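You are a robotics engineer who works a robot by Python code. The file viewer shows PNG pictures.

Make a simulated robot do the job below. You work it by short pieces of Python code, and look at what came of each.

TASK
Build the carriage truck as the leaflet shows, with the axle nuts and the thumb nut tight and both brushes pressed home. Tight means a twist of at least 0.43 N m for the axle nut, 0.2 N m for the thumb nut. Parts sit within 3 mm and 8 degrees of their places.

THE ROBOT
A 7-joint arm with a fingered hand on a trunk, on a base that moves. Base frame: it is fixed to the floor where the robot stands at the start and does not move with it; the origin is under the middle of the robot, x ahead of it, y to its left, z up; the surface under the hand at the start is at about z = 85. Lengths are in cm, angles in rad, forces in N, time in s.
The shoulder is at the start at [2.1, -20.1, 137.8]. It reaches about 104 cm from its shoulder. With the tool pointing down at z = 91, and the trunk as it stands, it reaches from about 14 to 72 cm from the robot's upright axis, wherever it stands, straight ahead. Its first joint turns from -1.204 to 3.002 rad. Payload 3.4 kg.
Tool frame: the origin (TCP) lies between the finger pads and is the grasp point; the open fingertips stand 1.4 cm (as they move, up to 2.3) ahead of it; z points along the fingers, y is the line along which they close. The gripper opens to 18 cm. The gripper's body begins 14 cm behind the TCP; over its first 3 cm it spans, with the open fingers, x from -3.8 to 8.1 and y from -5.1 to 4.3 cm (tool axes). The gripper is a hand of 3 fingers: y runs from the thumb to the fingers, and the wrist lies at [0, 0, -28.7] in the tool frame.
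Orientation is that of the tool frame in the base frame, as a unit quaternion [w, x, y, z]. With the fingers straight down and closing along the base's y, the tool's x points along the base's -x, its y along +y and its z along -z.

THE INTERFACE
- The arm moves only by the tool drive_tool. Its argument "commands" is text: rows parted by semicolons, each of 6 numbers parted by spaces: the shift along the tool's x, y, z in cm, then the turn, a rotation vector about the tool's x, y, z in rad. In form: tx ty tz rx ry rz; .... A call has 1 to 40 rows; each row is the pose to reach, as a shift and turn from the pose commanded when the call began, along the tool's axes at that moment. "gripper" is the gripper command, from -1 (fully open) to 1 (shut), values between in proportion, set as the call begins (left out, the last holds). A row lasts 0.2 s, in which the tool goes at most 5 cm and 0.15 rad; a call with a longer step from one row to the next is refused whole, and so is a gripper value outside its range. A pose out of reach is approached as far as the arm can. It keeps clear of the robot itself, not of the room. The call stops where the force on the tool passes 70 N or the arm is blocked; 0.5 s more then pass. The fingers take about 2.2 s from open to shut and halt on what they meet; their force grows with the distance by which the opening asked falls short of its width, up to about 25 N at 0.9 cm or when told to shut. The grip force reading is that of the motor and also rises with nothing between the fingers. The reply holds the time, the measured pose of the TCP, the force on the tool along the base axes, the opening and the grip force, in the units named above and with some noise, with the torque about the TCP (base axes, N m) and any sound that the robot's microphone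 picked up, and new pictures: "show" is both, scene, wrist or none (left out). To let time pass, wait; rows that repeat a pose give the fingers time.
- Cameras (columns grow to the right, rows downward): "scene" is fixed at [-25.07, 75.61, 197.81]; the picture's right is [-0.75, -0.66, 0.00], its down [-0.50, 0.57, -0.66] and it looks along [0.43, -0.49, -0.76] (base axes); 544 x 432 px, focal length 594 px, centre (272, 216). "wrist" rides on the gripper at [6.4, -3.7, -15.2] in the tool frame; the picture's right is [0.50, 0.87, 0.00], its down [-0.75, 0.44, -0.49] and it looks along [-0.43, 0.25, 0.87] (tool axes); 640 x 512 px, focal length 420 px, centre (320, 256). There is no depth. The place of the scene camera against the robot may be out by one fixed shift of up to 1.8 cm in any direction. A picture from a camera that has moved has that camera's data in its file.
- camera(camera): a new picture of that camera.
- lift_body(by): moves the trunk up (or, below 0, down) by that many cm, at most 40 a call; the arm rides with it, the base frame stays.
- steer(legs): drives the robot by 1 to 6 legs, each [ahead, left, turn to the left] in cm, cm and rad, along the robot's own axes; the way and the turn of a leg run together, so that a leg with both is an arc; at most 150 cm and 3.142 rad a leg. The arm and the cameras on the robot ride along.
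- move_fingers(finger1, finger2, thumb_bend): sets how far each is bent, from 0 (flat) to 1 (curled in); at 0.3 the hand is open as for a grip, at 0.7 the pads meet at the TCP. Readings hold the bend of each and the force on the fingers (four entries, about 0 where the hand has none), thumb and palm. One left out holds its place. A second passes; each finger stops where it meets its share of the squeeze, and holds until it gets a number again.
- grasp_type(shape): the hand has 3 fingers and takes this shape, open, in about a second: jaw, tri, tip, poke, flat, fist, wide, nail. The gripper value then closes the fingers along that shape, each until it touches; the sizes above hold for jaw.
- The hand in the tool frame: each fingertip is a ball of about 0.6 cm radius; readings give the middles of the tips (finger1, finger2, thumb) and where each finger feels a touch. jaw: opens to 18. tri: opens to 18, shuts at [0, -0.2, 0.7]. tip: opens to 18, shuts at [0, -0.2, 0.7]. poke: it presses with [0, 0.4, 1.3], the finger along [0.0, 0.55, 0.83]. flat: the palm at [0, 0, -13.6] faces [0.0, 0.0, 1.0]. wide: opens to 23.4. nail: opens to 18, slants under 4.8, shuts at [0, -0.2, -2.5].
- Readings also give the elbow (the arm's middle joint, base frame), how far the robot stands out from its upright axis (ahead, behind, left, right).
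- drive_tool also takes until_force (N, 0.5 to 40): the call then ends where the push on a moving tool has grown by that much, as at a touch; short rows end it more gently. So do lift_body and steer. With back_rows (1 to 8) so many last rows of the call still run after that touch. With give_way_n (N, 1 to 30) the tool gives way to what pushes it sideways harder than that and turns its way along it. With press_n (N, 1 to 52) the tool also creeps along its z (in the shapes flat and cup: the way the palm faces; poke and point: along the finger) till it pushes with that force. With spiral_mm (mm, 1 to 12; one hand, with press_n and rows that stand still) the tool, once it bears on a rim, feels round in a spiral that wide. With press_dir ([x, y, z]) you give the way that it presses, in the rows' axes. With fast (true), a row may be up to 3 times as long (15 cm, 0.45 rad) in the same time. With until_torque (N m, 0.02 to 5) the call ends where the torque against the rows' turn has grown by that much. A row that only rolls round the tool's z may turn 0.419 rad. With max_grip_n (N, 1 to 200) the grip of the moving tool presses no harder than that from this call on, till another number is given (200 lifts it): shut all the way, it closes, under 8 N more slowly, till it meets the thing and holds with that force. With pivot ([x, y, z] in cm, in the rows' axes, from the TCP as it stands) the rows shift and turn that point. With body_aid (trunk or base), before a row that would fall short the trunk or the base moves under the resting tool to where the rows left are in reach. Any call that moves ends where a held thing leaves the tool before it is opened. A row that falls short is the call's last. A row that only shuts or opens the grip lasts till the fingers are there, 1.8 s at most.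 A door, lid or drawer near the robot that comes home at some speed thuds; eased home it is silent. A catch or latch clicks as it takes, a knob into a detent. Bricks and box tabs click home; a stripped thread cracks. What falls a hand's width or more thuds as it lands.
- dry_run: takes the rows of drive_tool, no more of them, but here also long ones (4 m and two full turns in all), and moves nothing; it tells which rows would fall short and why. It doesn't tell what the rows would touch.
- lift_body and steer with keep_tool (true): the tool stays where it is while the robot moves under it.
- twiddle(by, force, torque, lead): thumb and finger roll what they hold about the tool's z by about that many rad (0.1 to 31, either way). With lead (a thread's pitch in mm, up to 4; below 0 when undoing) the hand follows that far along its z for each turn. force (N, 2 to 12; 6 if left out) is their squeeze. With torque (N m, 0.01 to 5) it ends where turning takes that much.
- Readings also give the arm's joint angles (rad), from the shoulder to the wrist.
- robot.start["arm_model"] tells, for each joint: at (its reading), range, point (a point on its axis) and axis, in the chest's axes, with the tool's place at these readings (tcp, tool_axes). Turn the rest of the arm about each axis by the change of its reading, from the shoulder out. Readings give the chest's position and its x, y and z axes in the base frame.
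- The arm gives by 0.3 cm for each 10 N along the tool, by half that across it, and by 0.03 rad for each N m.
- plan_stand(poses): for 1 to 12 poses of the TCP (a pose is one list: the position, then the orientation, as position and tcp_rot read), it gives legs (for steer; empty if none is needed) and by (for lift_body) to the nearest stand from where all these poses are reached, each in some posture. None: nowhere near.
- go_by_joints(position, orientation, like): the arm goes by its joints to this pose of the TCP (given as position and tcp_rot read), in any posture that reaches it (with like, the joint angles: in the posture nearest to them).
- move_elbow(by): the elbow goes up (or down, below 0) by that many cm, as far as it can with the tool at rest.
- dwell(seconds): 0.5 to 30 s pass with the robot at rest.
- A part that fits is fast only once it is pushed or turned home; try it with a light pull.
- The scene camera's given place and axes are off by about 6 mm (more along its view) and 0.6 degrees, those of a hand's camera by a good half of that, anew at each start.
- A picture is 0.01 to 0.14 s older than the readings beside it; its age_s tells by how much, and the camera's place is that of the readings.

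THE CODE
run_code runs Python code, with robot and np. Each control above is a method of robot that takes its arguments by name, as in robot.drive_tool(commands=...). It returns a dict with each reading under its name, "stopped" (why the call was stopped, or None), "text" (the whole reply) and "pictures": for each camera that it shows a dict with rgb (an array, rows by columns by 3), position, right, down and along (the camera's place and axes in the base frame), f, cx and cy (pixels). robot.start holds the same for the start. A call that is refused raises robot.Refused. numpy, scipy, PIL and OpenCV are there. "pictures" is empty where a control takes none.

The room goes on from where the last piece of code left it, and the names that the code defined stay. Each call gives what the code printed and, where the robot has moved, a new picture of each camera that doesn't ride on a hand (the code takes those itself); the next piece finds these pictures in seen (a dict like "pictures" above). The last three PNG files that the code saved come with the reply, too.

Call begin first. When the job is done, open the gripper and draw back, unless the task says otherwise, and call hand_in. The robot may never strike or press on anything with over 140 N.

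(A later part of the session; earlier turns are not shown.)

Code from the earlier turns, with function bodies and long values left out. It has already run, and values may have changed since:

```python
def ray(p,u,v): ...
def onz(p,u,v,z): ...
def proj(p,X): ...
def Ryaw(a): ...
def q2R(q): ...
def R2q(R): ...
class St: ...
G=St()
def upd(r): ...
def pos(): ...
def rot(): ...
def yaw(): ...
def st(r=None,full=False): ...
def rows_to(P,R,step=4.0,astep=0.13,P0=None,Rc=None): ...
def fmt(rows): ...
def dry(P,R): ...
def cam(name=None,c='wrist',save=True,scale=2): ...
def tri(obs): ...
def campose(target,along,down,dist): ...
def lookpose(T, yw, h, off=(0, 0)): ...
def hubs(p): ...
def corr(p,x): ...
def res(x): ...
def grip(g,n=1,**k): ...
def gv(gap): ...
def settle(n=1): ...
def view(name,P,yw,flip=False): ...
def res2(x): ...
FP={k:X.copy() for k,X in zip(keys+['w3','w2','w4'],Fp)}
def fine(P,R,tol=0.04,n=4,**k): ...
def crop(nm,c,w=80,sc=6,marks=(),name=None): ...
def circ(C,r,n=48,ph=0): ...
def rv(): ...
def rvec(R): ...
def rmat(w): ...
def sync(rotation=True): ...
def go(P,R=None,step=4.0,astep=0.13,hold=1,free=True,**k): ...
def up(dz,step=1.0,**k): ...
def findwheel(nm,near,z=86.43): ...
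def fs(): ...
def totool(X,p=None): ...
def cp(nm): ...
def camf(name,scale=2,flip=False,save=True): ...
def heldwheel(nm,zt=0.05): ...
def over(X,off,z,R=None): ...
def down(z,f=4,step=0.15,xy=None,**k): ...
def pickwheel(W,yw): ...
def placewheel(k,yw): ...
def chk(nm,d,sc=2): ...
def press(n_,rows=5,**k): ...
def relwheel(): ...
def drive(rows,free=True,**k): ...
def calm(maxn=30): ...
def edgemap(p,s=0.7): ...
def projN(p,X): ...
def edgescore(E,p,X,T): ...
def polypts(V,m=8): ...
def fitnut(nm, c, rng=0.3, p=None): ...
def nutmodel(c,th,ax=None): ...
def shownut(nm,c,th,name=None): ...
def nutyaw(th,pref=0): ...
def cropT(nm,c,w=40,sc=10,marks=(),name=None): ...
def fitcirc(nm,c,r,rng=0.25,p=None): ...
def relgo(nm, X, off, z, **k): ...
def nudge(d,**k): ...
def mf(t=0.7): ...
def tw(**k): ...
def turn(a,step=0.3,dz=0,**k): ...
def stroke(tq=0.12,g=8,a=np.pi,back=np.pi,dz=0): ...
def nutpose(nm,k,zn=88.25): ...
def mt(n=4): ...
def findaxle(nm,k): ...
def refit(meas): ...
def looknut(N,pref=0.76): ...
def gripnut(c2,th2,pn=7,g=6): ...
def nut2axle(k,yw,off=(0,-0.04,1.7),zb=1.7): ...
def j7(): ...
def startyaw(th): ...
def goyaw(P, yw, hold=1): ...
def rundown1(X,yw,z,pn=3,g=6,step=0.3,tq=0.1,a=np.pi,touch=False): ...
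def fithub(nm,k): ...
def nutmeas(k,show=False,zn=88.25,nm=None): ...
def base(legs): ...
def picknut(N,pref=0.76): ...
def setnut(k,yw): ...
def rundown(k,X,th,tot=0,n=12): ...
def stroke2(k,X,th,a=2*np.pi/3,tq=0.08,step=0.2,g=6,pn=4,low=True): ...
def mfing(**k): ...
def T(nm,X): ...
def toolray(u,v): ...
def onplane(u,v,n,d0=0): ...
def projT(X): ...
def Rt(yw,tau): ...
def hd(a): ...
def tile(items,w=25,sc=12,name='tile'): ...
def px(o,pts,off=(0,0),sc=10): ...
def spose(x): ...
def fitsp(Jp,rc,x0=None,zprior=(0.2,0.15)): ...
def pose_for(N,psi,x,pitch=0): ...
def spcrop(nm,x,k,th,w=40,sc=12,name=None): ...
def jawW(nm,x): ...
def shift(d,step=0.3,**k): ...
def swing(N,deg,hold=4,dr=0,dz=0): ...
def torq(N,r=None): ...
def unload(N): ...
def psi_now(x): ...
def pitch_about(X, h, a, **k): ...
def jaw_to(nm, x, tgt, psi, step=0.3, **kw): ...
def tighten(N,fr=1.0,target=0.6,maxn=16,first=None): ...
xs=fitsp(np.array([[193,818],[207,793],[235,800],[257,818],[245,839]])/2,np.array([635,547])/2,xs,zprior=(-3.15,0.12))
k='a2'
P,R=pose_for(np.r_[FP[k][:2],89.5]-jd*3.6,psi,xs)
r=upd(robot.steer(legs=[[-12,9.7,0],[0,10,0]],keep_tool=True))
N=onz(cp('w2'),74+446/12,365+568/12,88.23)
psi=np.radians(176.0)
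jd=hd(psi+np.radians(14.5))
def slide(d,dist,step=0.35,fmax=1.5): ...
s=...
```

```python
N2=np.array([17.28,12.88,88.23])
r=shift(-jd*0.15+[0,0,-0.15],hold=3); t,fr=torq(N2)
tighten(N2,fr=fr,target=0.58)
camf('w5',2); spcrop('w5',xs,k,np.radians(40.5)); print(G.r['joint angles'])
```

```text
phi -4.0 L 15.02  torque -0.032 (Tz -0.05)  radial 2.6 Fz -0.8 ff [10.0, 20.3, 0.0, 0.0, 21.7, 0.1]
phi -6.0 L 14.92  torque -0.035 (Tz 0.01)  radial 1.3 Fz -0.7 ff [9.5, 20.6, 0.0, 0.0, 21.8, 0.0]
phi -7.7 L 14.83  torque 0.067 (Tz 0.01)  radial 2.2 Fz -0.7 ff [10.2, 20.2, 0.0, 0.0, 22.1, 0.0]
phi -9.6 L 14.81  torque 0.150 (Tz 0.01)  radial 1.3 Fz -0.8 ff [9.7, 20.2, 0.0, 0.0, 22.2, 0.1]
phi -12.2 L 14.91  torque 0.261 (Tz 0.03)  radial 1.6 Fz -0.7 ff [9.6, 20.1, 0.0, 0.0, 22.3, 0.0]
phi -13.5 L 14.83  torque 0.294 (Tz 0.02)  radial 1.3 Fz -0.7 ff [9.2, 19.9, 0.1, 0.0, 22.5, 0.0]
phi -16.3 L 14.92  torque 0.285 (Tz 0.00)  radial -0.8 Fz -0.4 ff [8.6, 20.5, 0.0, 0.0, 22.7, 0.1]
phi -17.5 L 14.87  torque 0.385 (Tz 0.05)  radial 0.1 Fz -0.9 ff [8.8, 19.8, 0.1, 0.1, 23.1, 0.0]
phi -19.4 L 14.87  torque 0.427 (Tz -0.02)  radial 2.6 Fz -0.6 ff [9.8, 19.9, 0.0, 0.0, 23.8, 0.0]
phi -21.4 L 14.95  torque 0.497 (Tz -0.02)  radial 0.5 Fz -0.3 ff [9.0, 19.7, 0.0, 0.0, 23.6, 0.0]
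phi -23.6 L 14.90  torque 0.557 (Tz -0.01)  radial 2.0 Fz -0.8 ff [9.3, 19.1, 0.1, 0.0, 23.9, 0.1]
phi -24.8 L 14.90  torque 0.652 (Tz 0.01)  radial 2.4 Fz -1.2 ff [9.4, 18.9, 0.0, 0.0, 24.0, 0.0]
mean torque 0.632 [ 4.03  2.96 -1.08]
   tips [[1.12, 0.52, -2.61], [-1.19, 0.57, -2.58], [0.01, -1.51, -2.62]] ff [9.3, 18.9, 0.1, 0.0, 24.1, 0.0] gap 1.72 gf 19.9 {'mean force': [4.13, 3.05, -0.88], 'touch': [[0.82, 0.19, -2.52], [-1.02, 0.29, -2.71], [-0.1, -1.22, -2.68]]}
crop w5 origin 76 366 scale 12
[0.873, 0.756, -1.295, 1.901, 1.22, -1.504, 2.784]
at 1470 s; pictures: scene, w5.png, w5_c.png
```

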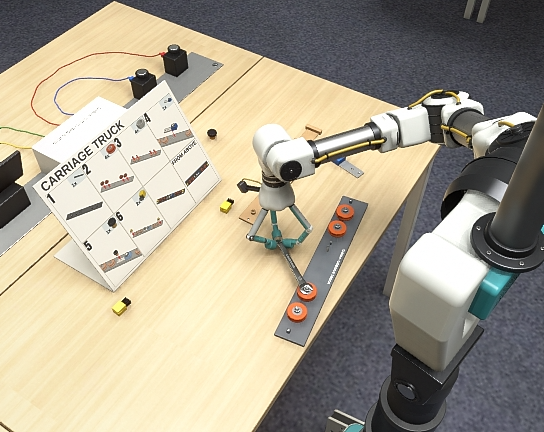

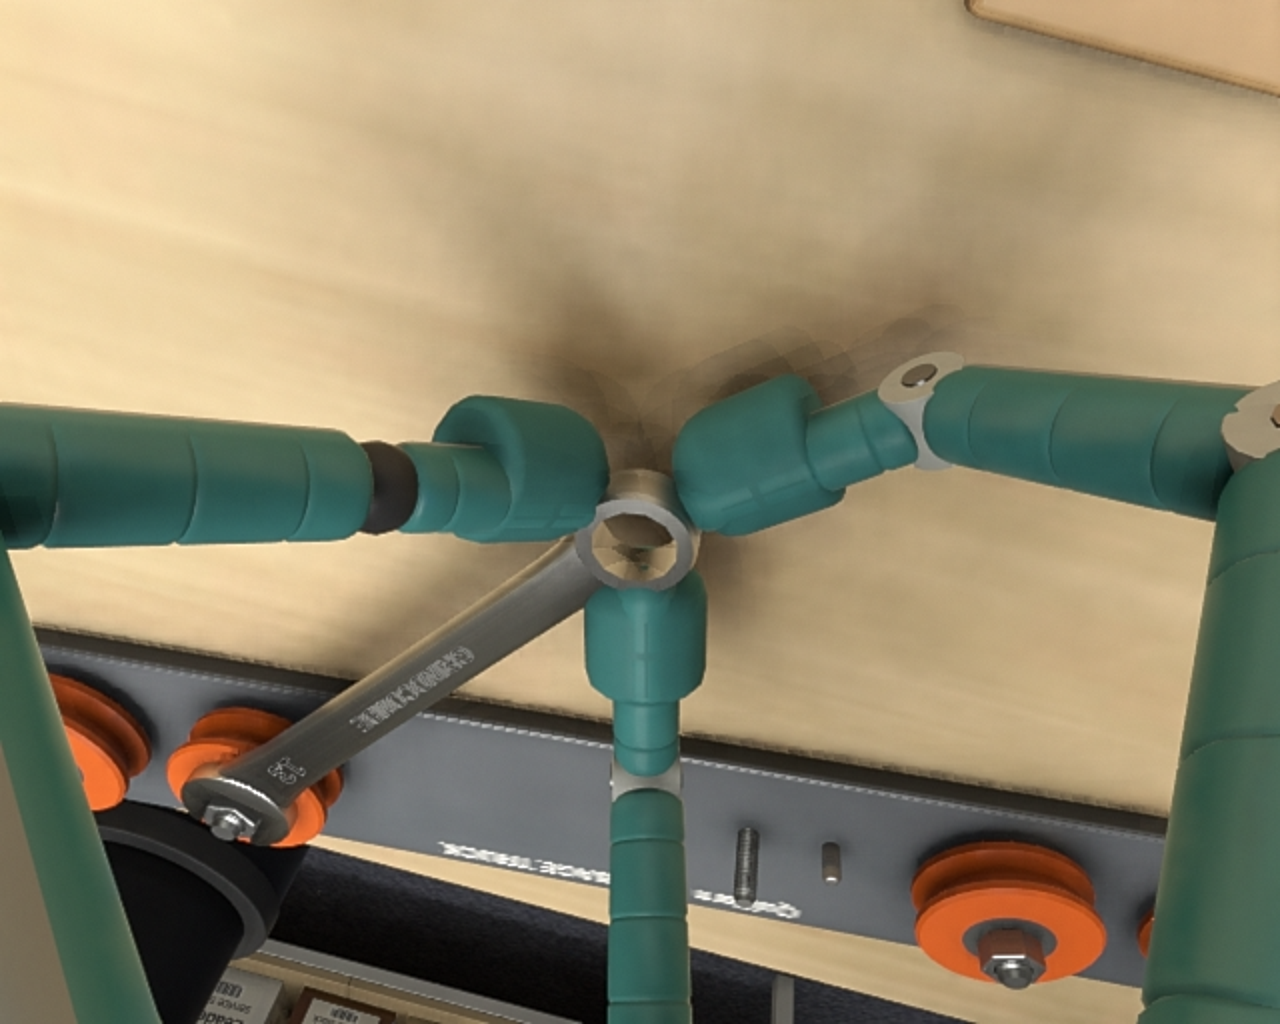

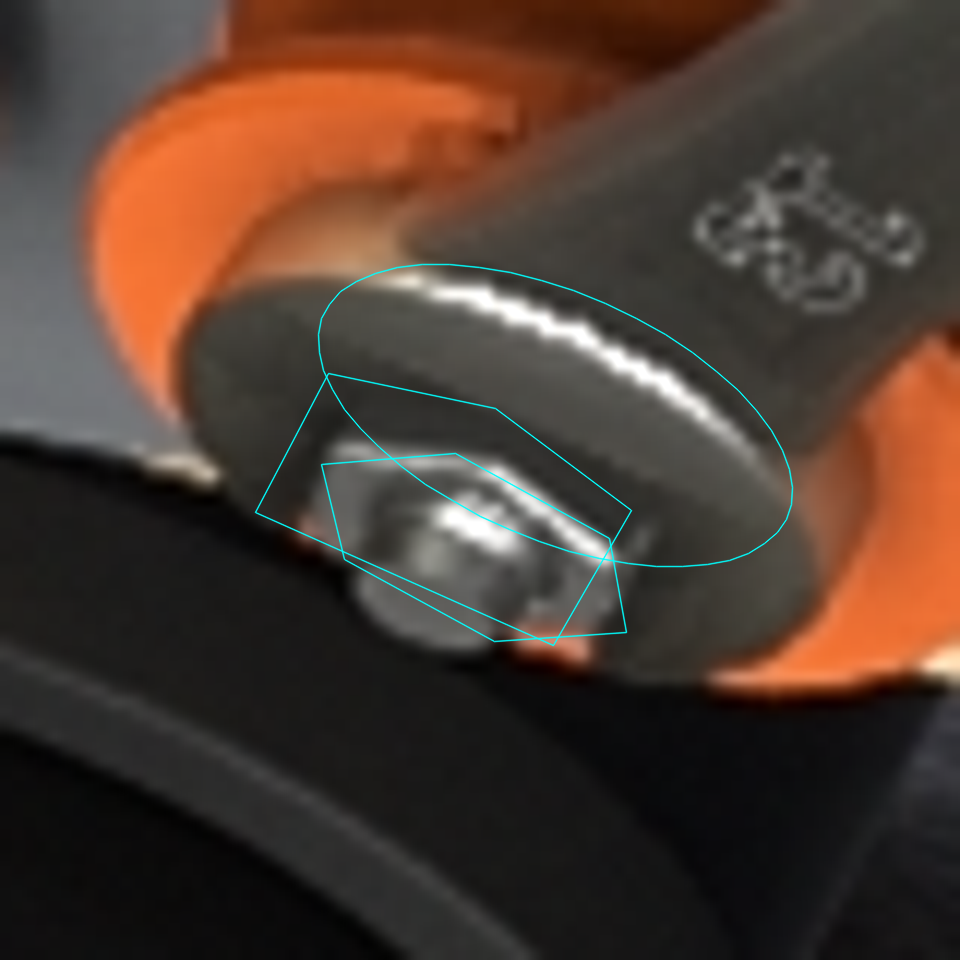

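```python
unload(N2)
jd=hd(psi_now(xs)+np.radians(14.5))
s=slide(-jd,2.4,step=0.6,fmax=2.5)
assert s>2.3
up(1.6,step=0.4); fs()
k='a1'; FP[k]=np.array([15.53,18.37,88.5]); psi=np.radians(182.0); jd=hd(psi+np.radians(14.5))
P,R=pose_for(np.r_[FP[k][:2],89.4]-jd*3.8,psi,xs); print(P,G.cP)
go(P+[0,0,0.4],R,step=1.0,astep=0.06); fs()
go(P,R,step=0.5,hold=2); settle(); st(); fs(); print(G.r['joint angles'],G.r['elbow'])
camf('x1',2); spcrop('x1',xs,k,np.radians(46.5))
```

```text
phi -23.2 L 14.83  torque 0.051 (Tz -0.04)  radial 1.7 Fz -0.8 ff [10.7, 20.4, 0.1, 0.1, 22.8, 0.0]
phi -22.2 L 14.93  torque -0.010 (Tz 0.00)  radial 0.4 Fz -1.1 ff [9.8, 20.8, 0.1, 0.1, 22.6, 0.1]
phi -22.1 L 14.85  torque 0.014 (Tz -0.02)  radial 0.8 Fz -0.4 ff [10.2, 20.5, 0.0, 0.0, 22.5, 0.0]
0.6 [31.78  7.42 85.14] [-0.05  0.11 -0.88] [-0.03, -0.08, -0.02]
1.2 [32.42  7.32 85.05] [ 0.13  0.21 -0.72] [-0.01, -0.02, 0.0]
1.8 [32.89  7.21 85.11] [-0.12 -0.19 -0.27] [-0.03, -0.11, -0.03]
2.4 [33.52  7.25 85.05] [-0.31 -0.12 -0.85] [-0.02, -0.04, 0.03]
   tips [[1.12, 0.52, -2.61], [-1.19, 0.57, -2.58], [0.02, -1.35, -2.61]] ff [10.0, 21.0, 0.0, 0.1, 22.4, 0.0] gap 1.71 gf 19.9 {'touch': [[0.89, 0.24, -2.54], [-1.15, 0.34, -2.63], [-0.06, -1.14, -2.53]]}
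[33.75 19.9  86.36] [33.5   7.08 86.78]
   tips [[1.12, 0.52, -2.61], [-1.19, 0.57, -2.58], [0.02, -1.35, -2.61]] ff [9.8, 21.1, 0.0, 0.0, 22.2, 0.0] gap 1.71 gf 20.1 {'touch': [[0.75, 0.21, -2.49], [-1.07, 0.46, -2.57], [-0.09, -1.19, -2.67]]}
t 1484.2 p [33.72, 19.83, 86.31] yaw -2.801 z [-0.191, 0.02, -0.981] F [0.2, 0.0, -1.1] T [-0.02, -0.05, 0.01] gap 1.71 gf 20.3 stop None
   tips [[1.12, 0.52, -2.61], [-1.19, 0.57, -2.58], [0.02, -1.35, -2.61]] ff [9.7, 21.2, 0.1, 0.0, 22.3, 0.0] gap 1.71 gf 20.3 {'mean force': [0.23, -0.15, -0.78], 'touch': [[0.75, 0.2, -2.54], [-1.09, 0.38, -2.53], [-0.09, -1.17, -2.6]]}
[1.007, 0.394, -1.403, 1.669, 1.232, -1.606, 2.463] [18.3, -10.22, 117.96]
crop x1 origin 73 370 scale 12
at 1484 s; pictures: scene, x1.png, x1_c.png
```

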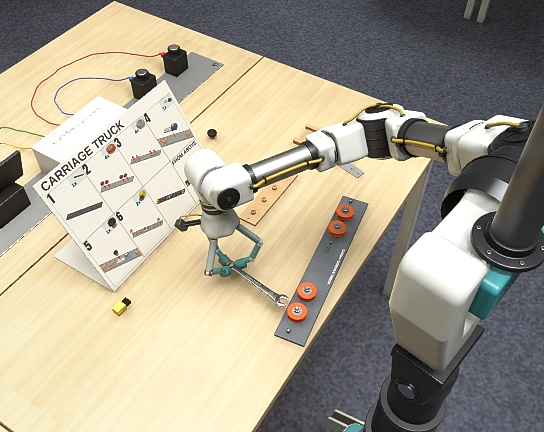

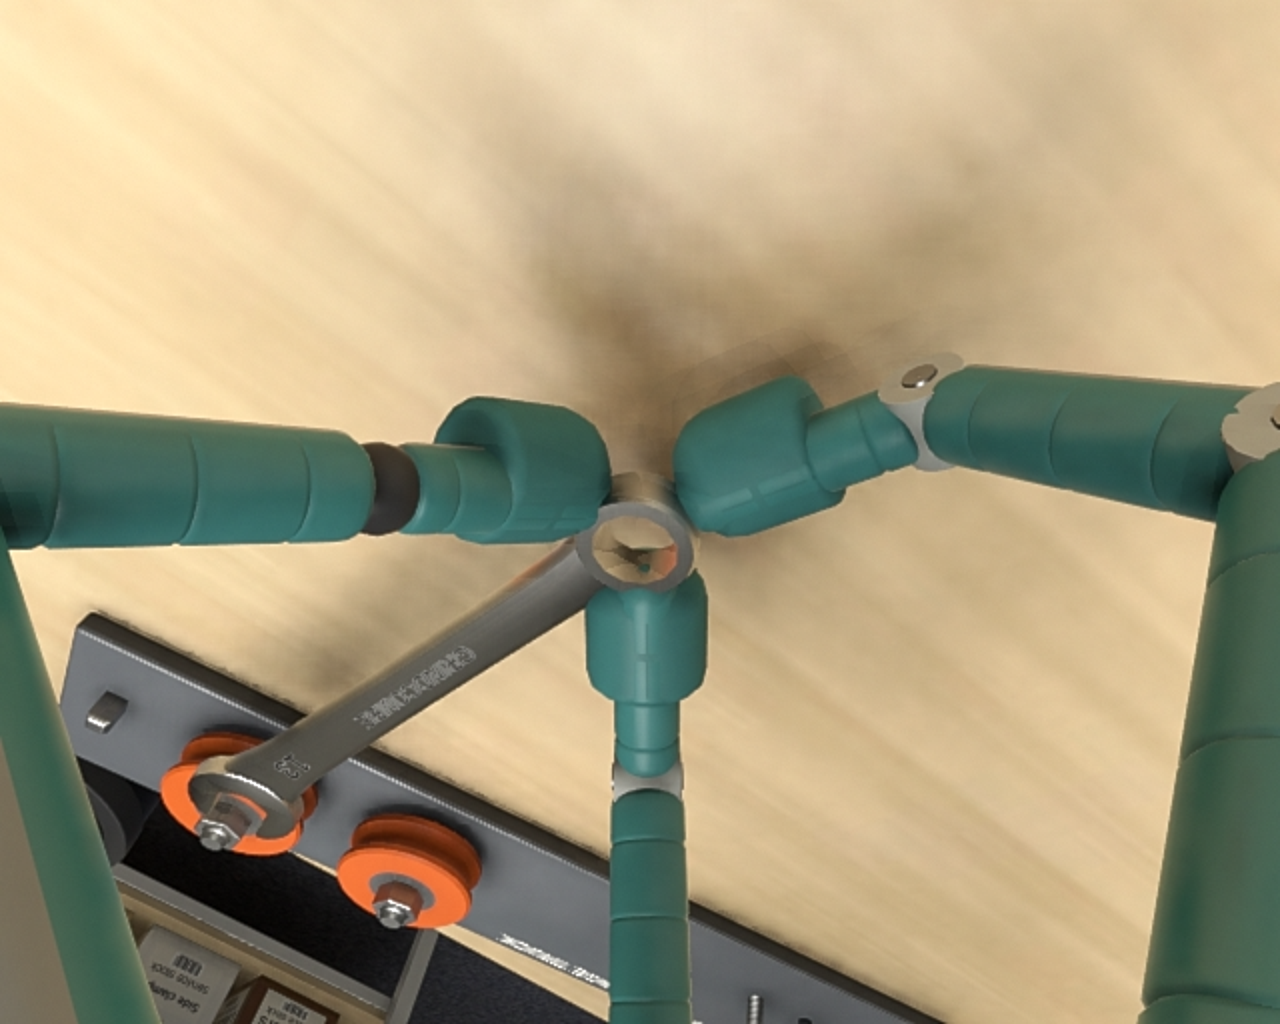

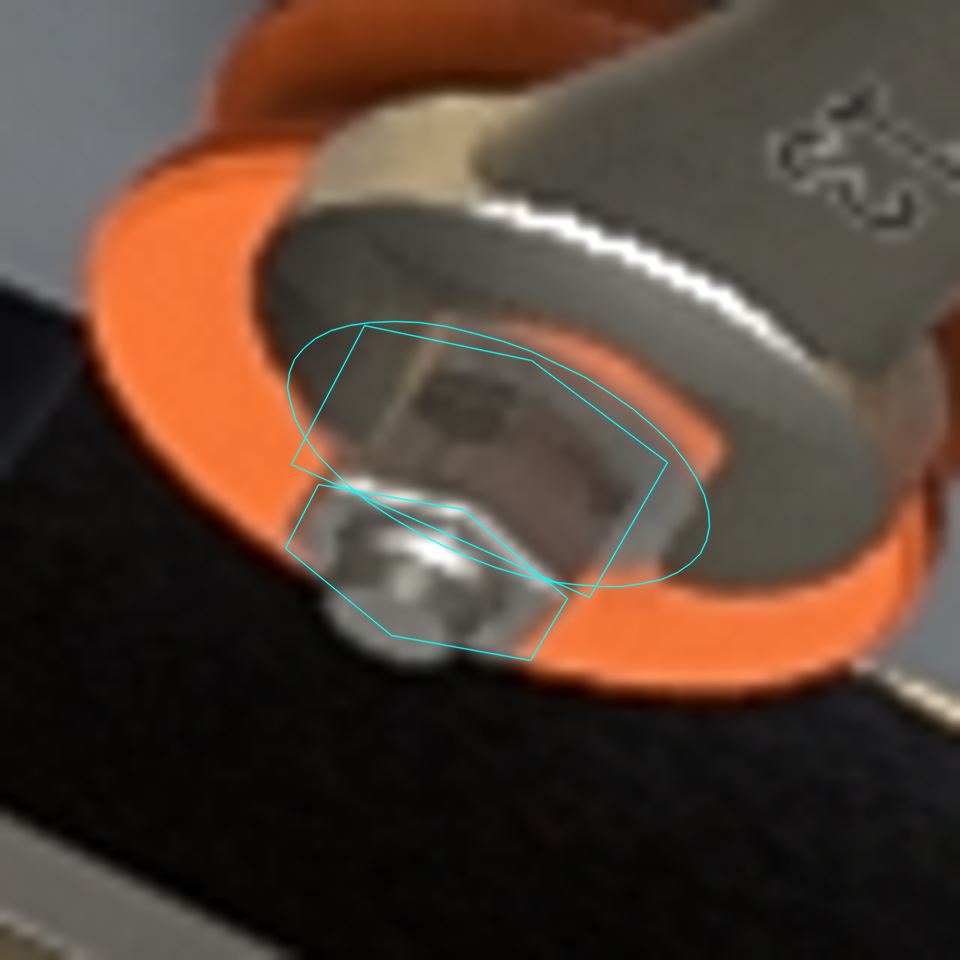

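```python
xs=fitsp(px((73,370),[(368,448),(436,312),(595,335),(727,445),(660,568)],sc=12),np.array([635,547])/2,xs,zprior=(-3.15,0.12))
N=onz(cp('x1'),73+434/12,370+565/12,88.23); print(N,FP[k]); FP[k]=np.r_[N[:2],88.5]
psi=np.radians(180.5); jd=hd(psi+np.radians(14.5))
jaw_to('x1',xs,np.r_[N[:2],88.33]-jd*2.3,psi); st(); fs()
camf('x2',2,save=False); print(jawW('x2',xs),np.r_[N[:2],88.33]-jd*2.3); spcrop('x2',xs,k,np.radians(45))
```

```text
ring [-0.2  -0.2  -3.13] head,droop,roll [196.1  12.    1. ] sd [0.1 0.3 0.8] nutc [-14.25  -4.24   0.06] res [-0.3 -0.3 -0.3 -0.3  0.1  0.6  0.5 -0.3 -0.   0.4 -0.   0.   0.1]
[15.64 18.39 88.23] [15.53 18.37 88.5 ]
t 1486.1 p [32.5, 19.01, 85.35] yaw -2.848 z [-0.207, 0.014, -0.978] F [0.1, -0.2, -0.9] T [-0.01, -0.11, 0.01] gap 1.71 gf 19.1 stop None
   tips [[1.12, 0.52, -2.61], [-1.19, 0.57, -2.58], [0.02, -1.35, -2.61]] ff [9.7, 21.1, 0.1, 0.0, 22.4, 0.0] gap 1.71 gf 19.1 {'mean force': [0.01, 0.12, -0.61], 'touch': [[0.82, 0.19, -2.47], [-1.09, 0.38, -2.51], [-0.05, -1.24, -2.62]]}
[17.88 19.01 88.37] [17.87 18.98 88.33]
crop x2 origin 77 370 scale 12
at 1486 s; pictures: scene, x2_c.png
```

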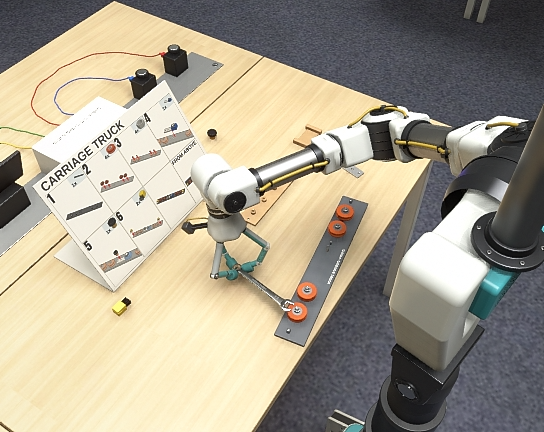

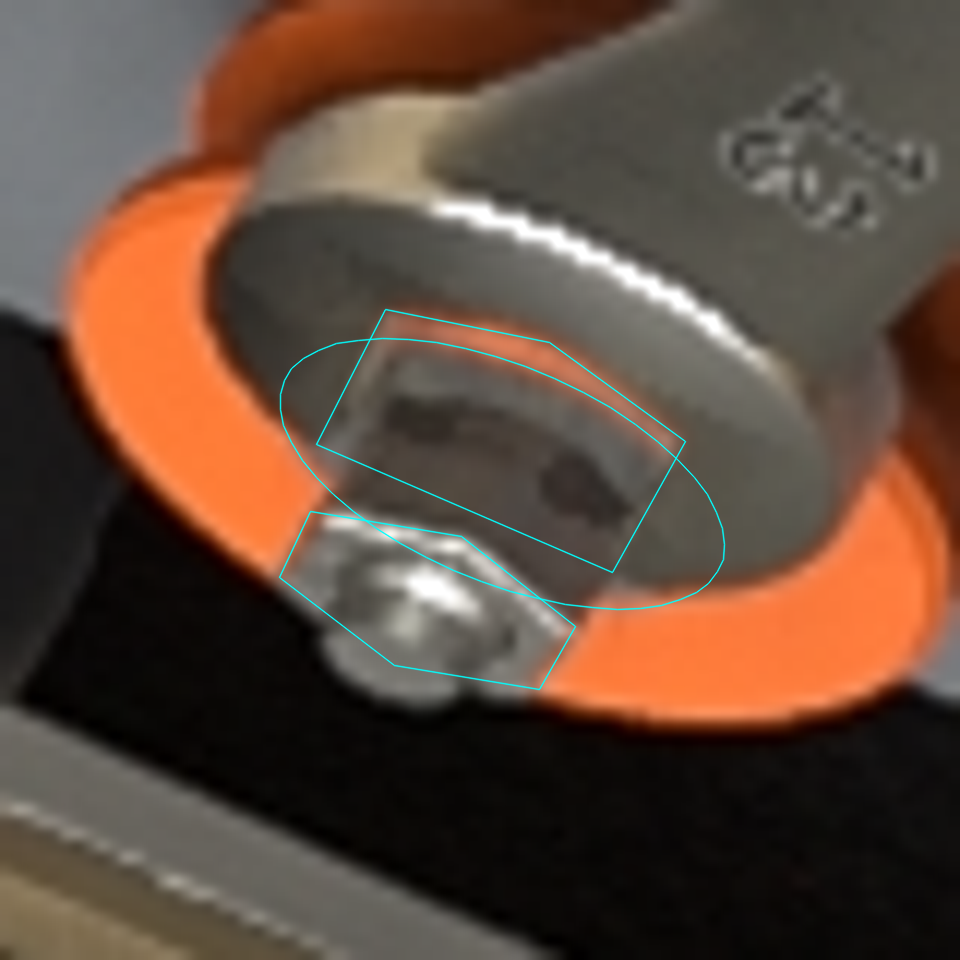

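```python
s=slide(jd,0.9,step=0.45,fmax=1.0)
if s>0: s=slide(jd,1.44,step=0.18,fmax=1.2)
camf('x3',2,save=False); print(jawW('x3',xs)); fs(); spcrop('x3',xs,k,np.radians(45))
```

```text
0.45 [32.   18.86 85.44] [-0.41 -0.37 -0.65] [0.02, -0.05, -0.03]
0.9 [31.56 18.76 85.39] [ 0.39  0.17 -0.4 ] [-0.02, -0.06, 0.02]
0.18 [31.28 18.65 85.3 ] [ 0.68  0.07 -0.7 ] [0.01, -0.08, 0.04]
0.36 [31.19 18.71 85.32] [ 0.69 -0.04 -0.72] [0.02, -0.03, 0.0]
0.54 [31.04 18.6  85.37] [ 0.75 -0.24 -0.39] [0.01, -0.04, 0.02]
0.72 [30.86 18.54 85.25] [ 0.5  -0.14 -0.74] [-0.01, -0.07, -0.02]
0.9 [30.65 18.55 85.39] [ 0.59 -0.16 -1.07] [-0.02, -0.03, 0.03]
1.08 [30.47 18.54 85.33] [ 0.53 -0.34 -0.76] [-0.01, -0.07, -0.02]
1.26 [30.44 18.4  85.27] [ 2.06  0.09 -0.66] [-0.01, 0.0, -0.01]
[15.83 18.45 88.33]
   tips [[1.12, 0.52, -2.61], [-1.19, 0.57, -2.58], [0.02, -1.35, -2.61]] ff [10.6, 20.4, 0.0, 0.0, 22.4, 0.1] gap 1.71 gf 19.6 {'mean force': [2.06, 0.09, -0.66], 'touch': [[0.87, 0.27, -2.49], [-0.93, 0.43, -2.58], [-0.12, -1.13, -2.67]]}
crop x3 origin 81 362 scale 12
at 1495 s; pictures: scene, x3_c.png
```

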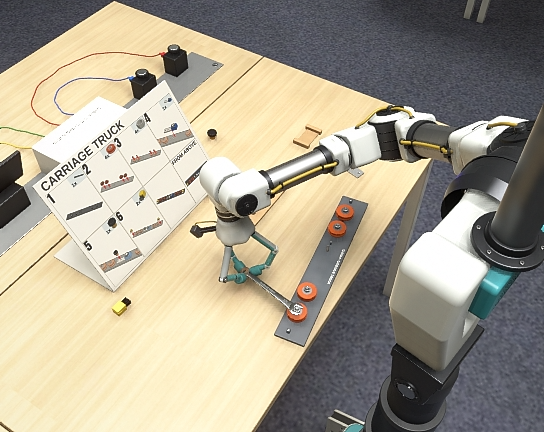

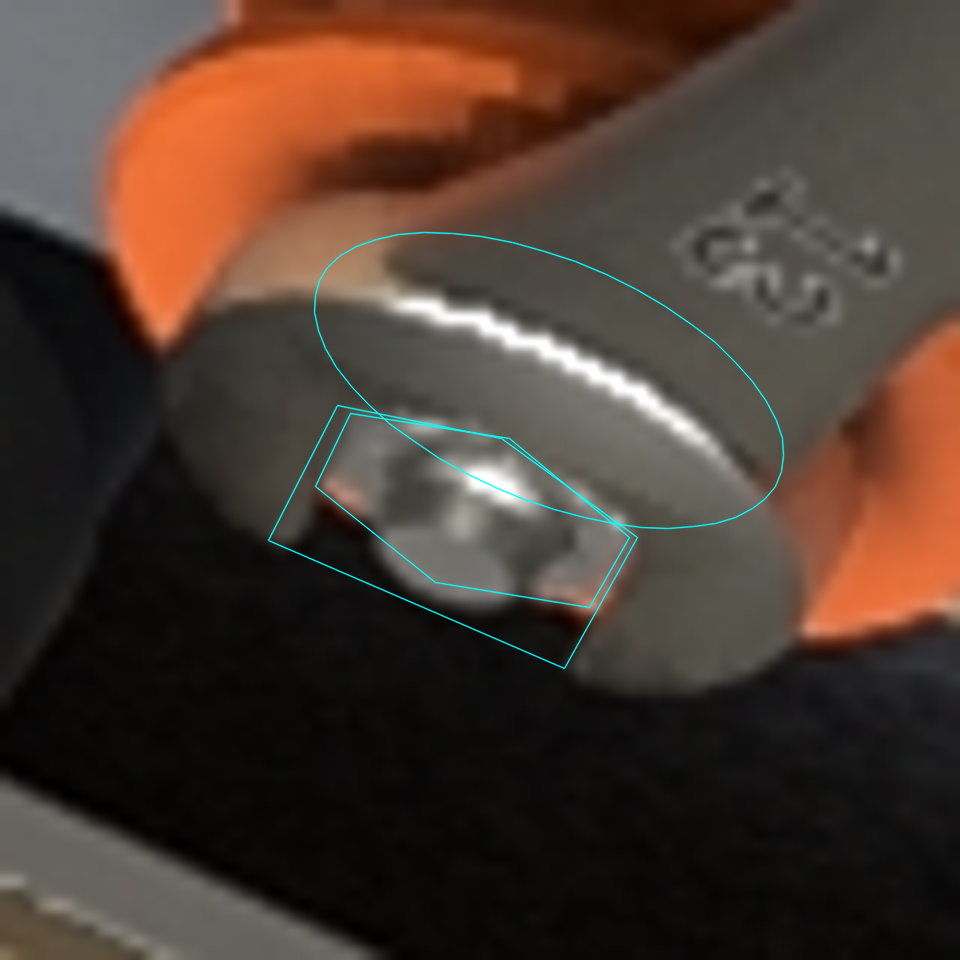

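```python
N1=np.array([15.64,18.39,88.23])
shift([0,0,-0.08],hold=2)
tighten(N1,fr=2.0,target=0.58)
camf('x4',2); spcrop('x4',xs,k,np.radians(45)); print(G.r['joint angles'])
```

```text
phi -1.9 L 14.88  torque -0.009 (Tz -0.01)  radial 2.0 Fz -1.0 ff [9.9, 21.4, 0.0, 0.0, 21.9, 0.1]
phi -3.9 L 14.84  torque 0.051 (Tz 0.03)  radial 1.8 Fz -1.0 ff [9.9, 21.5, 0.0, 0.1, 21.9, 0.1]
phi -5.4 L 14.78  torque -0.021 (Tz -0.04)  radial 0.3 Fz -0.5 ff [9.8, 21.4, 0.1, 0.0, 22.4, 0.0]
phi -8.0 L 14.64  torque 0.100 (Tz -0.02)  radial 0.7 Fz -0.9 ff [10.0, 21.2, 0.0, 0.0, 22.8, 0.0]
phi -9.9 L 14.71  torque 0.176 (Tz 0.00)  radial 1.5 Fz -1.0 ff [10.4, 20.7, 0.0, 0.1, 23.2, 0.0]
phi -11.6 L 14.71  torque 0.228 (Tz 0.01)  radial 2.3 Fz -0.7 ff [9.6, 20.8, 0.1, 0.0, 23.2, 0.1]
phi -14.3 L 14.71  torque 0.258 (Tz -0.02)  radial 1.2 Fz -0.8 ff [9.7, 20.6, 0.0, 0.0, 23.5, 0.0]
phi -16.3 L 14.75  torque 0.317 (Tz 0.00)  radial 0.3 Fz -0.8 ff [9.2, 20.6, 0.0, 0.0, 23.8, 0.0]
phi -17.9 L 14.80  torque 0.368 (Tz -0.02)  radial -0.2 Fz -0.6 ff [9.0, 20.6, 0.0, 0.0, 23.8, 0.0]
phi -19.8 L 14.76  torque 0.455 (Tz -0.02)  radial 0.7 Fz -0.8 ff [9.2, 20.3, 0.0, 0.0, 24.3, 0.1]
phi -21.7 L 14.79  torque 0.609 (Tz 0.02)  radial 0.3 Fz -0.8 ff [8.7, 20.2, 0.0, 0.0, 24.3, 0.0]
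mean torque 0.556 [ 1.45  3.51 -0.68]
   tips [[1.11, 0.45, -2.59], [-1.2, 0.63, -2.53], [-0.07, -1.47, -2.49]] ff [8.8, 20.1, 0.0, 0.0, 24.2, 0.0] gap 1.71 gf 20.3 {'mean force': [1.58, 3.34, -0.54], 'touch': [[0.81, 0.28, -2.62], [-1.01, 0.4, -2.7], [-0.09, -1.13, -2.63]]}
crop x4 origin 81 363 scale 12
[0.885, 0.632, -1.332, 1.901, 1.196, -1.553, 2.857]
at 1511 s; pictures: scene, x4.png, x4_c.png
```

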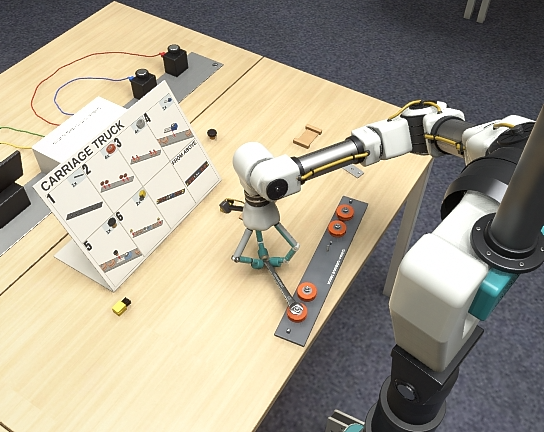

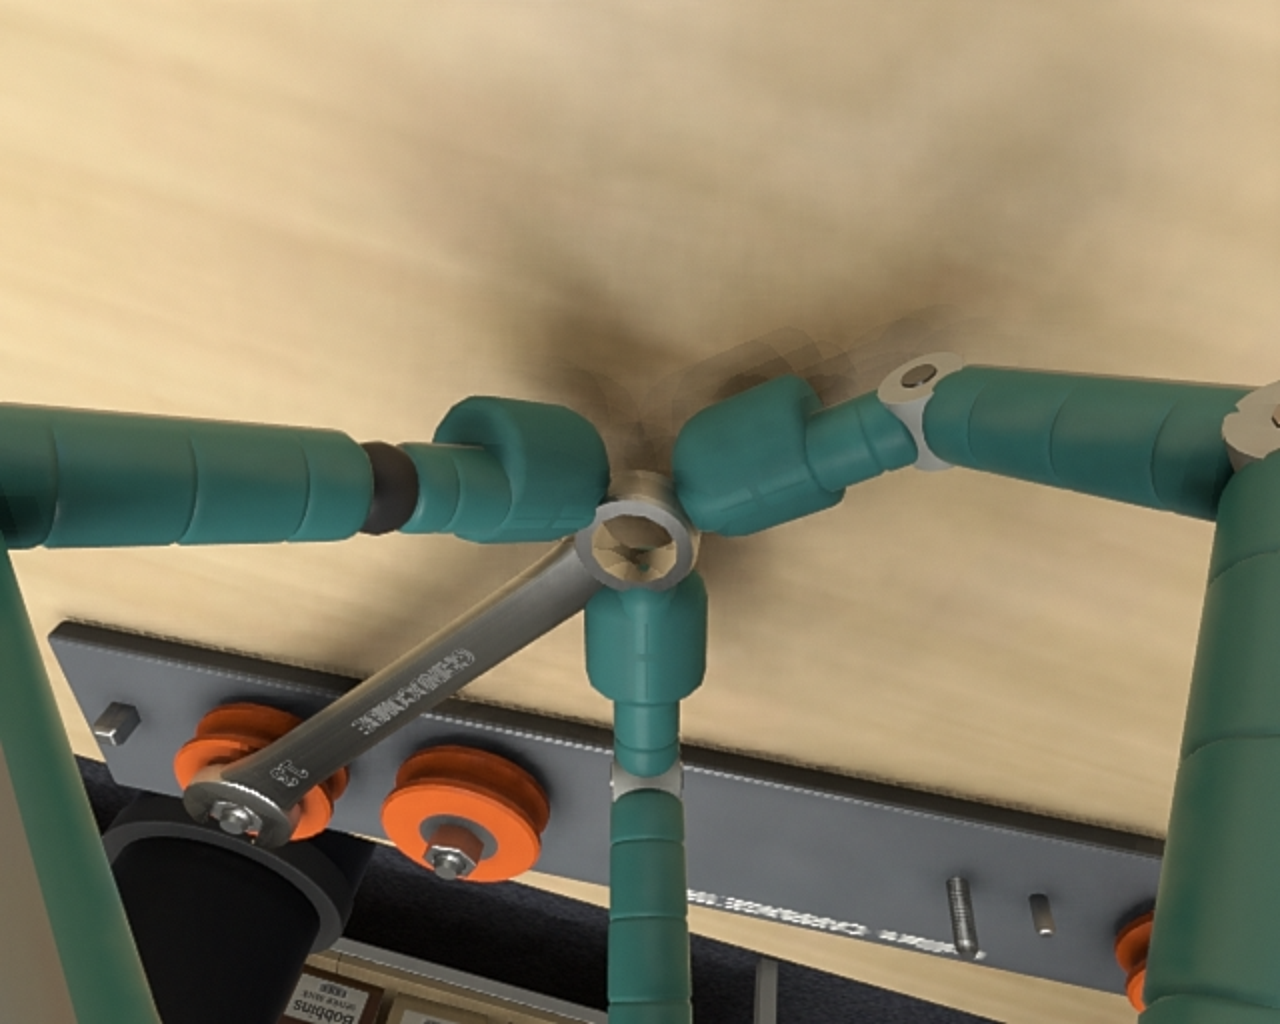

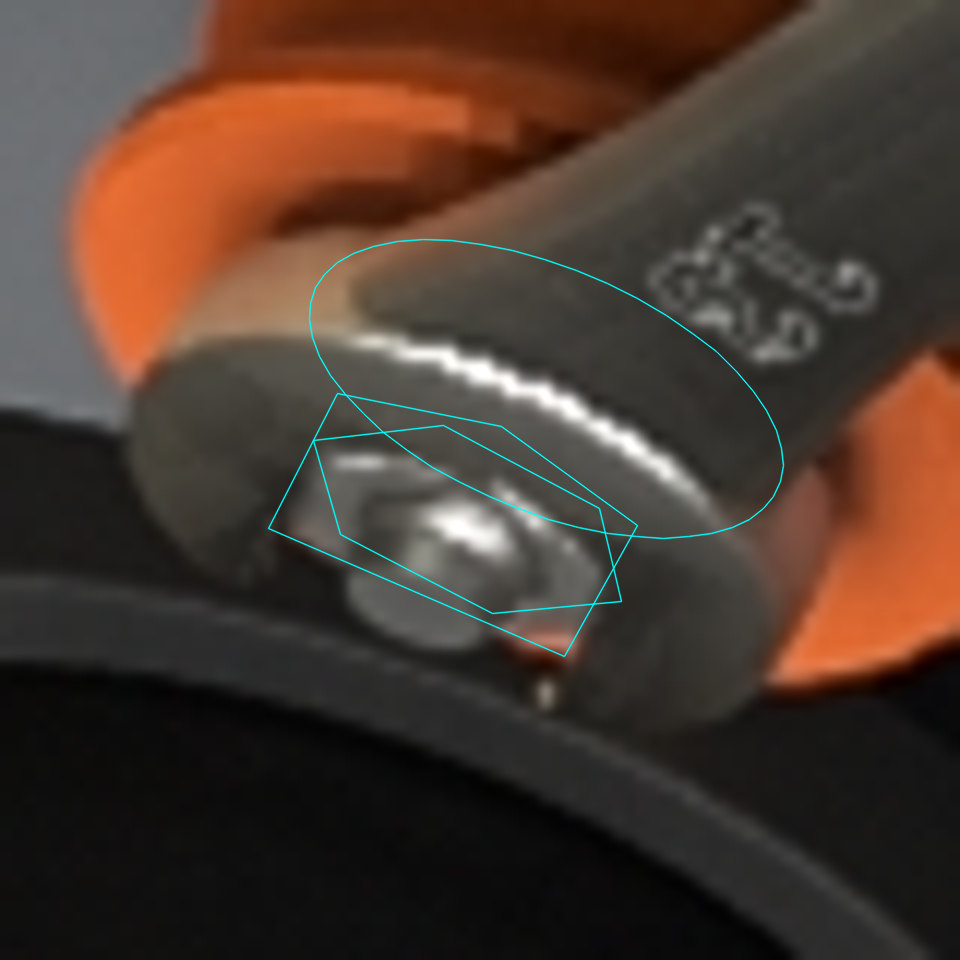

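```python
swing(N1,1.7); torq(N1); F,Tq=mt(2); print('mean torque',np.cross((pos()-N1)/100,F)[2]+Tq[2])
unload(N1)
jd=hd(psi_now(xs)+np.radians(14.5))
s=slide(-jd,2.4,step=0.6,fmax=2.5)
assert s>2.3
up(2.2,step=0.4); fs(); camf('x5',2)
ring0=np.array([50.54,-21.75]); 
P,R=pose_for(np.r_[ring0+14.9*hd(np.radians(-84))[:2],87.1],np.radians(-84),xs); print(P); dry(P,R)
```

```text
phi -23.2 L 14.71  torque 0.585 (Tz 0.00)  radial 0.3 Fz -0.7 ff [8.8, 19.8, 0.1, 0.0, 24.4, 0.0]
mean torque 0.589742
phi -21.7 L 14.79  torque 0.085 (Tz 0.02)  radial 0.8 Fz -0.9 ff [9.9, 20.7, 0.1, 0.0, 22.7, 0.0]
phi -20.7 L 14.75  torque 0.028 (Tz 0.01)  radial 2.2 Fz -0.6 ff [9.9, 20.7, 0.1, 0.1, 22.5, 0.0]
phi -20.1 L 14.79  torque 0.044 (Tz 0.02)  radial 3.1 Fz -0.6 ff [10.2, 20.3, 0.0, 0.1, 22.4, 0.0]
0.6 [30.06 13.34 85.33] [-0.01 -0.21 -0.79] [0.01, -0.06, -0.02]
1.2 [30.74 13.29 85.19] [ 0.05  0.54 -0.68] [-0.01, -0.05, -0.01]
1.8 [31.18 13.26 85.24] [-0.18  0.35 -0.63] [-0.03, -0.01, -0.01]
2.4 [31.8  13.34 85.25] [ 0.07 -0.07 -0.32] [-0.03, -0.02, 0.02]
   tips [[1.11, 0.45, -2.59], [-1.2, 0.63, -2.53], [0.0, -1.41, -2.63]] ff [9.4, 20.9, 0.0, 0.0, 22.5, 0.2] gap 1.71 gf 20.4 {'touch': [[0.85, 0.12, -2.52], [-1.05, 0.37, -2.61], [-0.13, -1.08, -2.62]]}
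[ 50.66 -22.08  84.08]
every row is in reach
fingertips at the last pose, as now bent (base frame): [[50.7, -20.4, 86.5], [51.7, -22.4, 87.0], [49.4, -22.1, 86.9]]
at 1525 s; pictures: scene, x5.png
```

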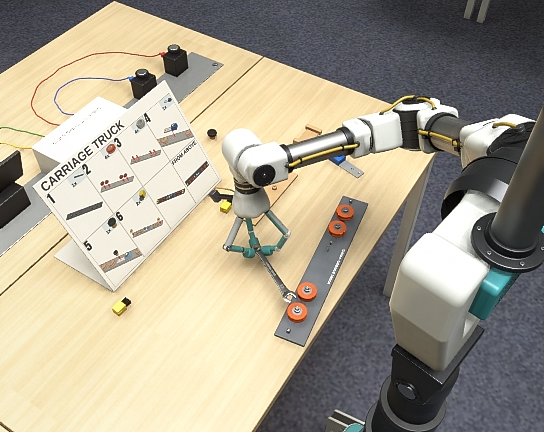

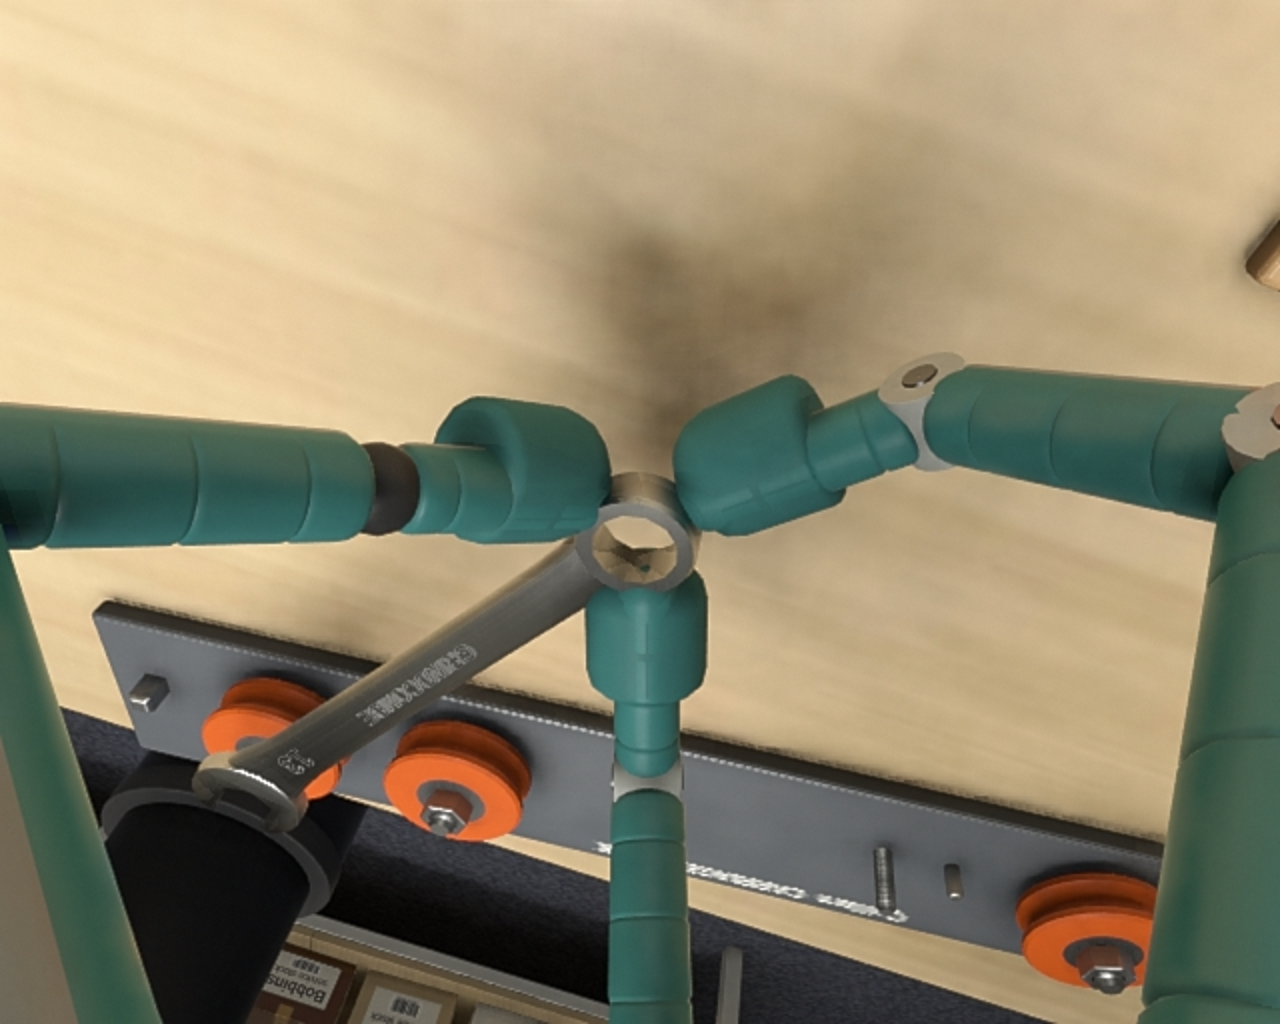

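```python
xs[4]+=np.radians(0.6); xs[3]-=np.radians(0.4)
psi=np.radians(-83.5); ringp=np.array([50.1,-20.7,0])
P,R=pose_for(ringp+14.9*hd(psi)+[0,0,87.15],psi,xs); print(P)
up(0.8,step=0.4)
go([P[0],P[1],88.3],R,step=1.3,astep=0.065); fs()
go(P+[0,0,1.0],R,step=0.5,hold=2); settle(); st(); fs(); print(G.r['joint angles'])
camf('y1',2)
```

```text
[ 50.22 -21.07  84.14]
   tips [[1.11, 0.45, -2.59], [-1.2, 0.63, -2.53], [-0.01, -1.52, -2.62]] ff [9.9, 20.7, 0.1, 0.1, 21.8, 0.1] gap 1.74 gf 20.2 {'touch': [[0.86, 0.19, -2.48], [-1.11, 0.43, -2.59], [-0.12, -1.18, -2.58]]}
t 1534.8 p [50.24, -21.15, 85.22] yaw -1.174 z [0.012, -0.214, -0.977] F [0.7, 0.4, 0.2] T [0.1, -0.05, -0.02] gap 1.74 gf 19.6 stop None
   tips [[1.11, 0.45, -2.59], [-1.2, 0.63, -2.53], [-0.01, -1.52, -2.62]] ff [9.8, 20.6, 0.0, 0.0, 22.0, 0.0] gap 1.74 gf 19.6 {'mean force': [-0.37, 0.18, -0.82], 'touch': [[0.85, 0.25, -2.49], [-1.11, 0.38, -2.64], [0.01, -1.28, -2.6]]}
[1.164, 0.719, -1.552, 1.185, 1.162, -1.319, 0.159]
at 1535 s; pictures: scene, y1.png
```

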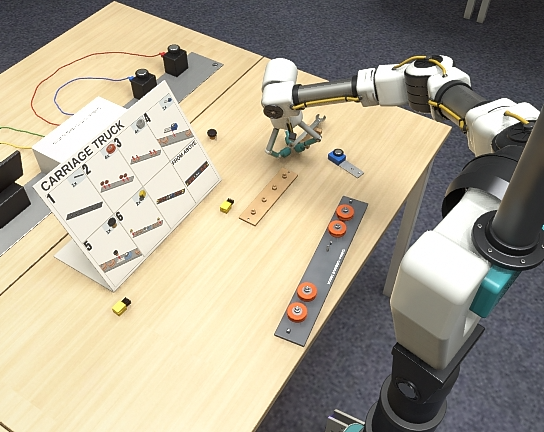

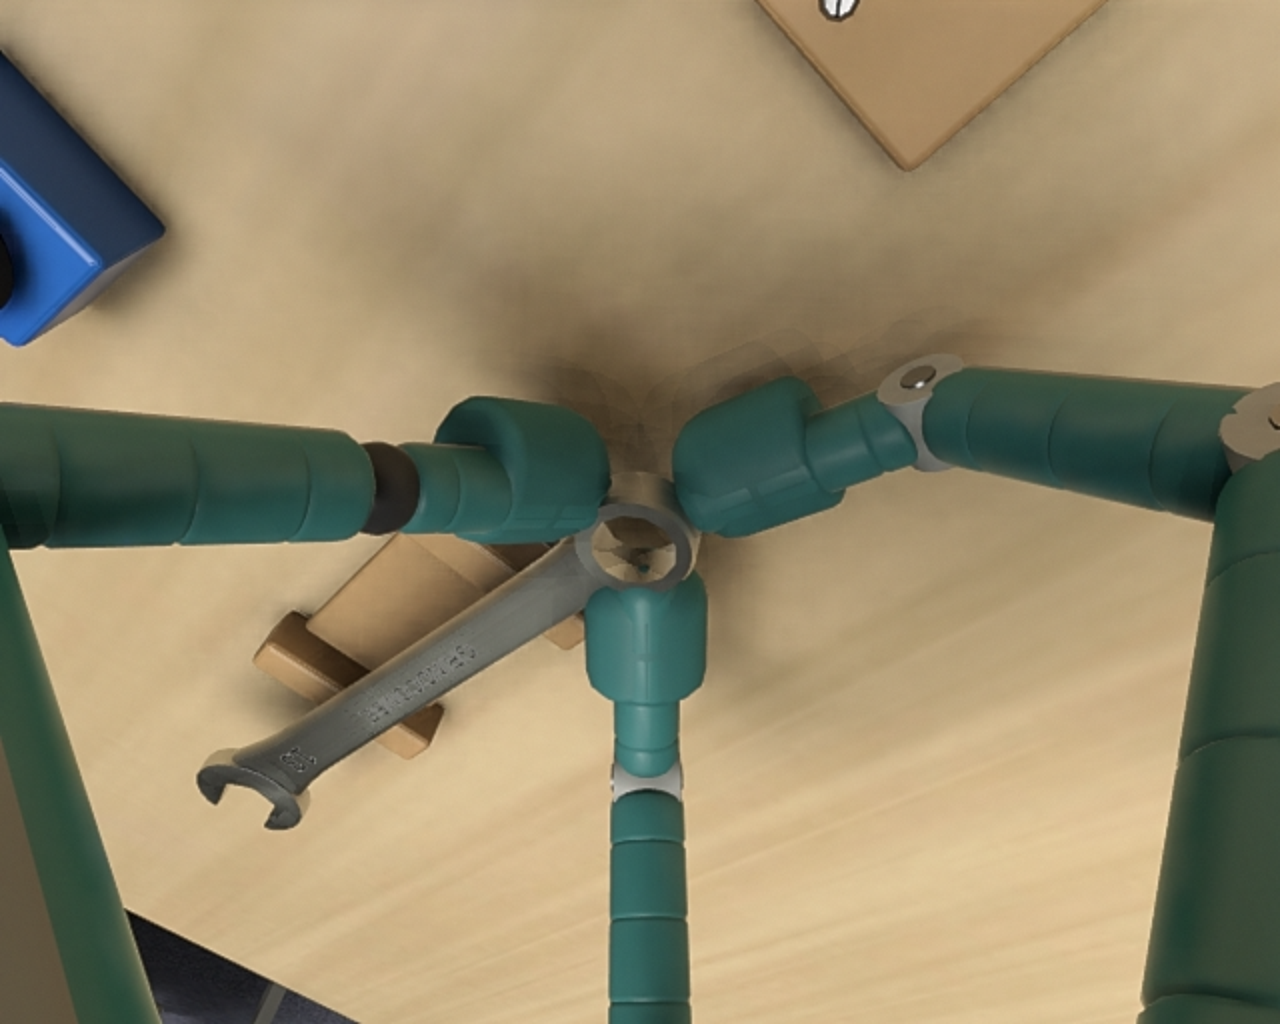

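```python
r=shift([0,0,-0.8],step=0.25,hold=3); print(pos(),r['mean force'],r['wrist_torque'])
for i in range(9):
    r=shift([0,0,-0.1],hold=3); F=np.array(r['mean force']); print(pos(),F,r['wrist_torque'])
    if F[2]>0.5: break
fs()
grip(1.0,4,max_grip_n=5); fs()
grip(gv(2.8),4); fs(); print(mf())
camf('y2',2,save=False)
up(3.0,step=0.4); camf('y3',2)
```

```text
[ 50.02 -21.1   84.37] [-0.05, -0.07, -0.72] [0.06, 0.0, 0.0]
[ 50.1  -21.11  84.27] [-0.1   0.09 -0.39] [0.11, 0.0, 0.03]
[ 50.17 -21.16  84.1 ] [-0.11  0.03 -0.46] [0.05, 0.03, -0.02]
[ 50.04 -21.16  84.13] [-0.02 -0.1  -0.8 ] [0.06, -0.03, 0.0]
[ 50.2  -21.27  84.04] [ 0.06  0.35 -0.8 ] [0.04, -0.02, 0.02]
[ 50.1  -21.13  83.89] [-0.24 -0.05 -0.39] [0.08, 0.03, -0.03]
[ 50.22 -21.3   83.82] [-0.15  0.62  0.18] [0.03, 0.02, 0.02]
[ 50.23 -21.16  83.67] [-0.35 -0.01  0.11] [0.01, -0.06, -0.02]
[ 50.23 -21.16  83.73] [-0.45 -0.12  0.21] [0.04, 0.02, 0.01]
[ 50.23 -20.99  83.6 ] [-0.43 -0.2   0.01] [0.01, -0.04, 0.01]
   tips [[1.11, 0.45, -2.59], [-1.17, 0.5, -2.73], [0.01, -1.39, -2.61]] ff [8.6, 21.4, 0.0, 0.1, 22.4, 0.1] gap 1.74 gf 20.2 {'mean force': [-0.43, -0.2, 0.01], 'touch': [[0.85, 0.19, -2.49], [-1.17, 0.36, -2.77], [-0.09, -1.18, -2.61]]}
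   tips [[1.15, 0.63, -2.5], [-1.29, 0.66, -2.62], [0.03, -1.58, -2.47]] ff [1.6, 6.1, 0.0, 0.0, 6.7, 0.0] gap 1.78 gf 5.3 {'mean force': [-0.46, -0.07, 0.77], 'touch': [[0.89, 0.15, -2.34], [-1.14, 0.39, -2.66], [-0.03, -1.13, -2.47]]}
   tips [[1.66, 0.89, -2.52], [-1.73, 0.93, -2.52], [0.03, -1.96, -2.49]] ff [2.3, 0.1, 0.0, 0.0, 0.1, 0.1] gap 2.72 gf 0.0 {'mean force': [-0.32, -0.3, 1.43], 'touch': [[2.65, 0.99, -1.94], None, None]}
[ 0.33 -0.36  2.18]
at 1551 s; pictures: scene, y3.png
```

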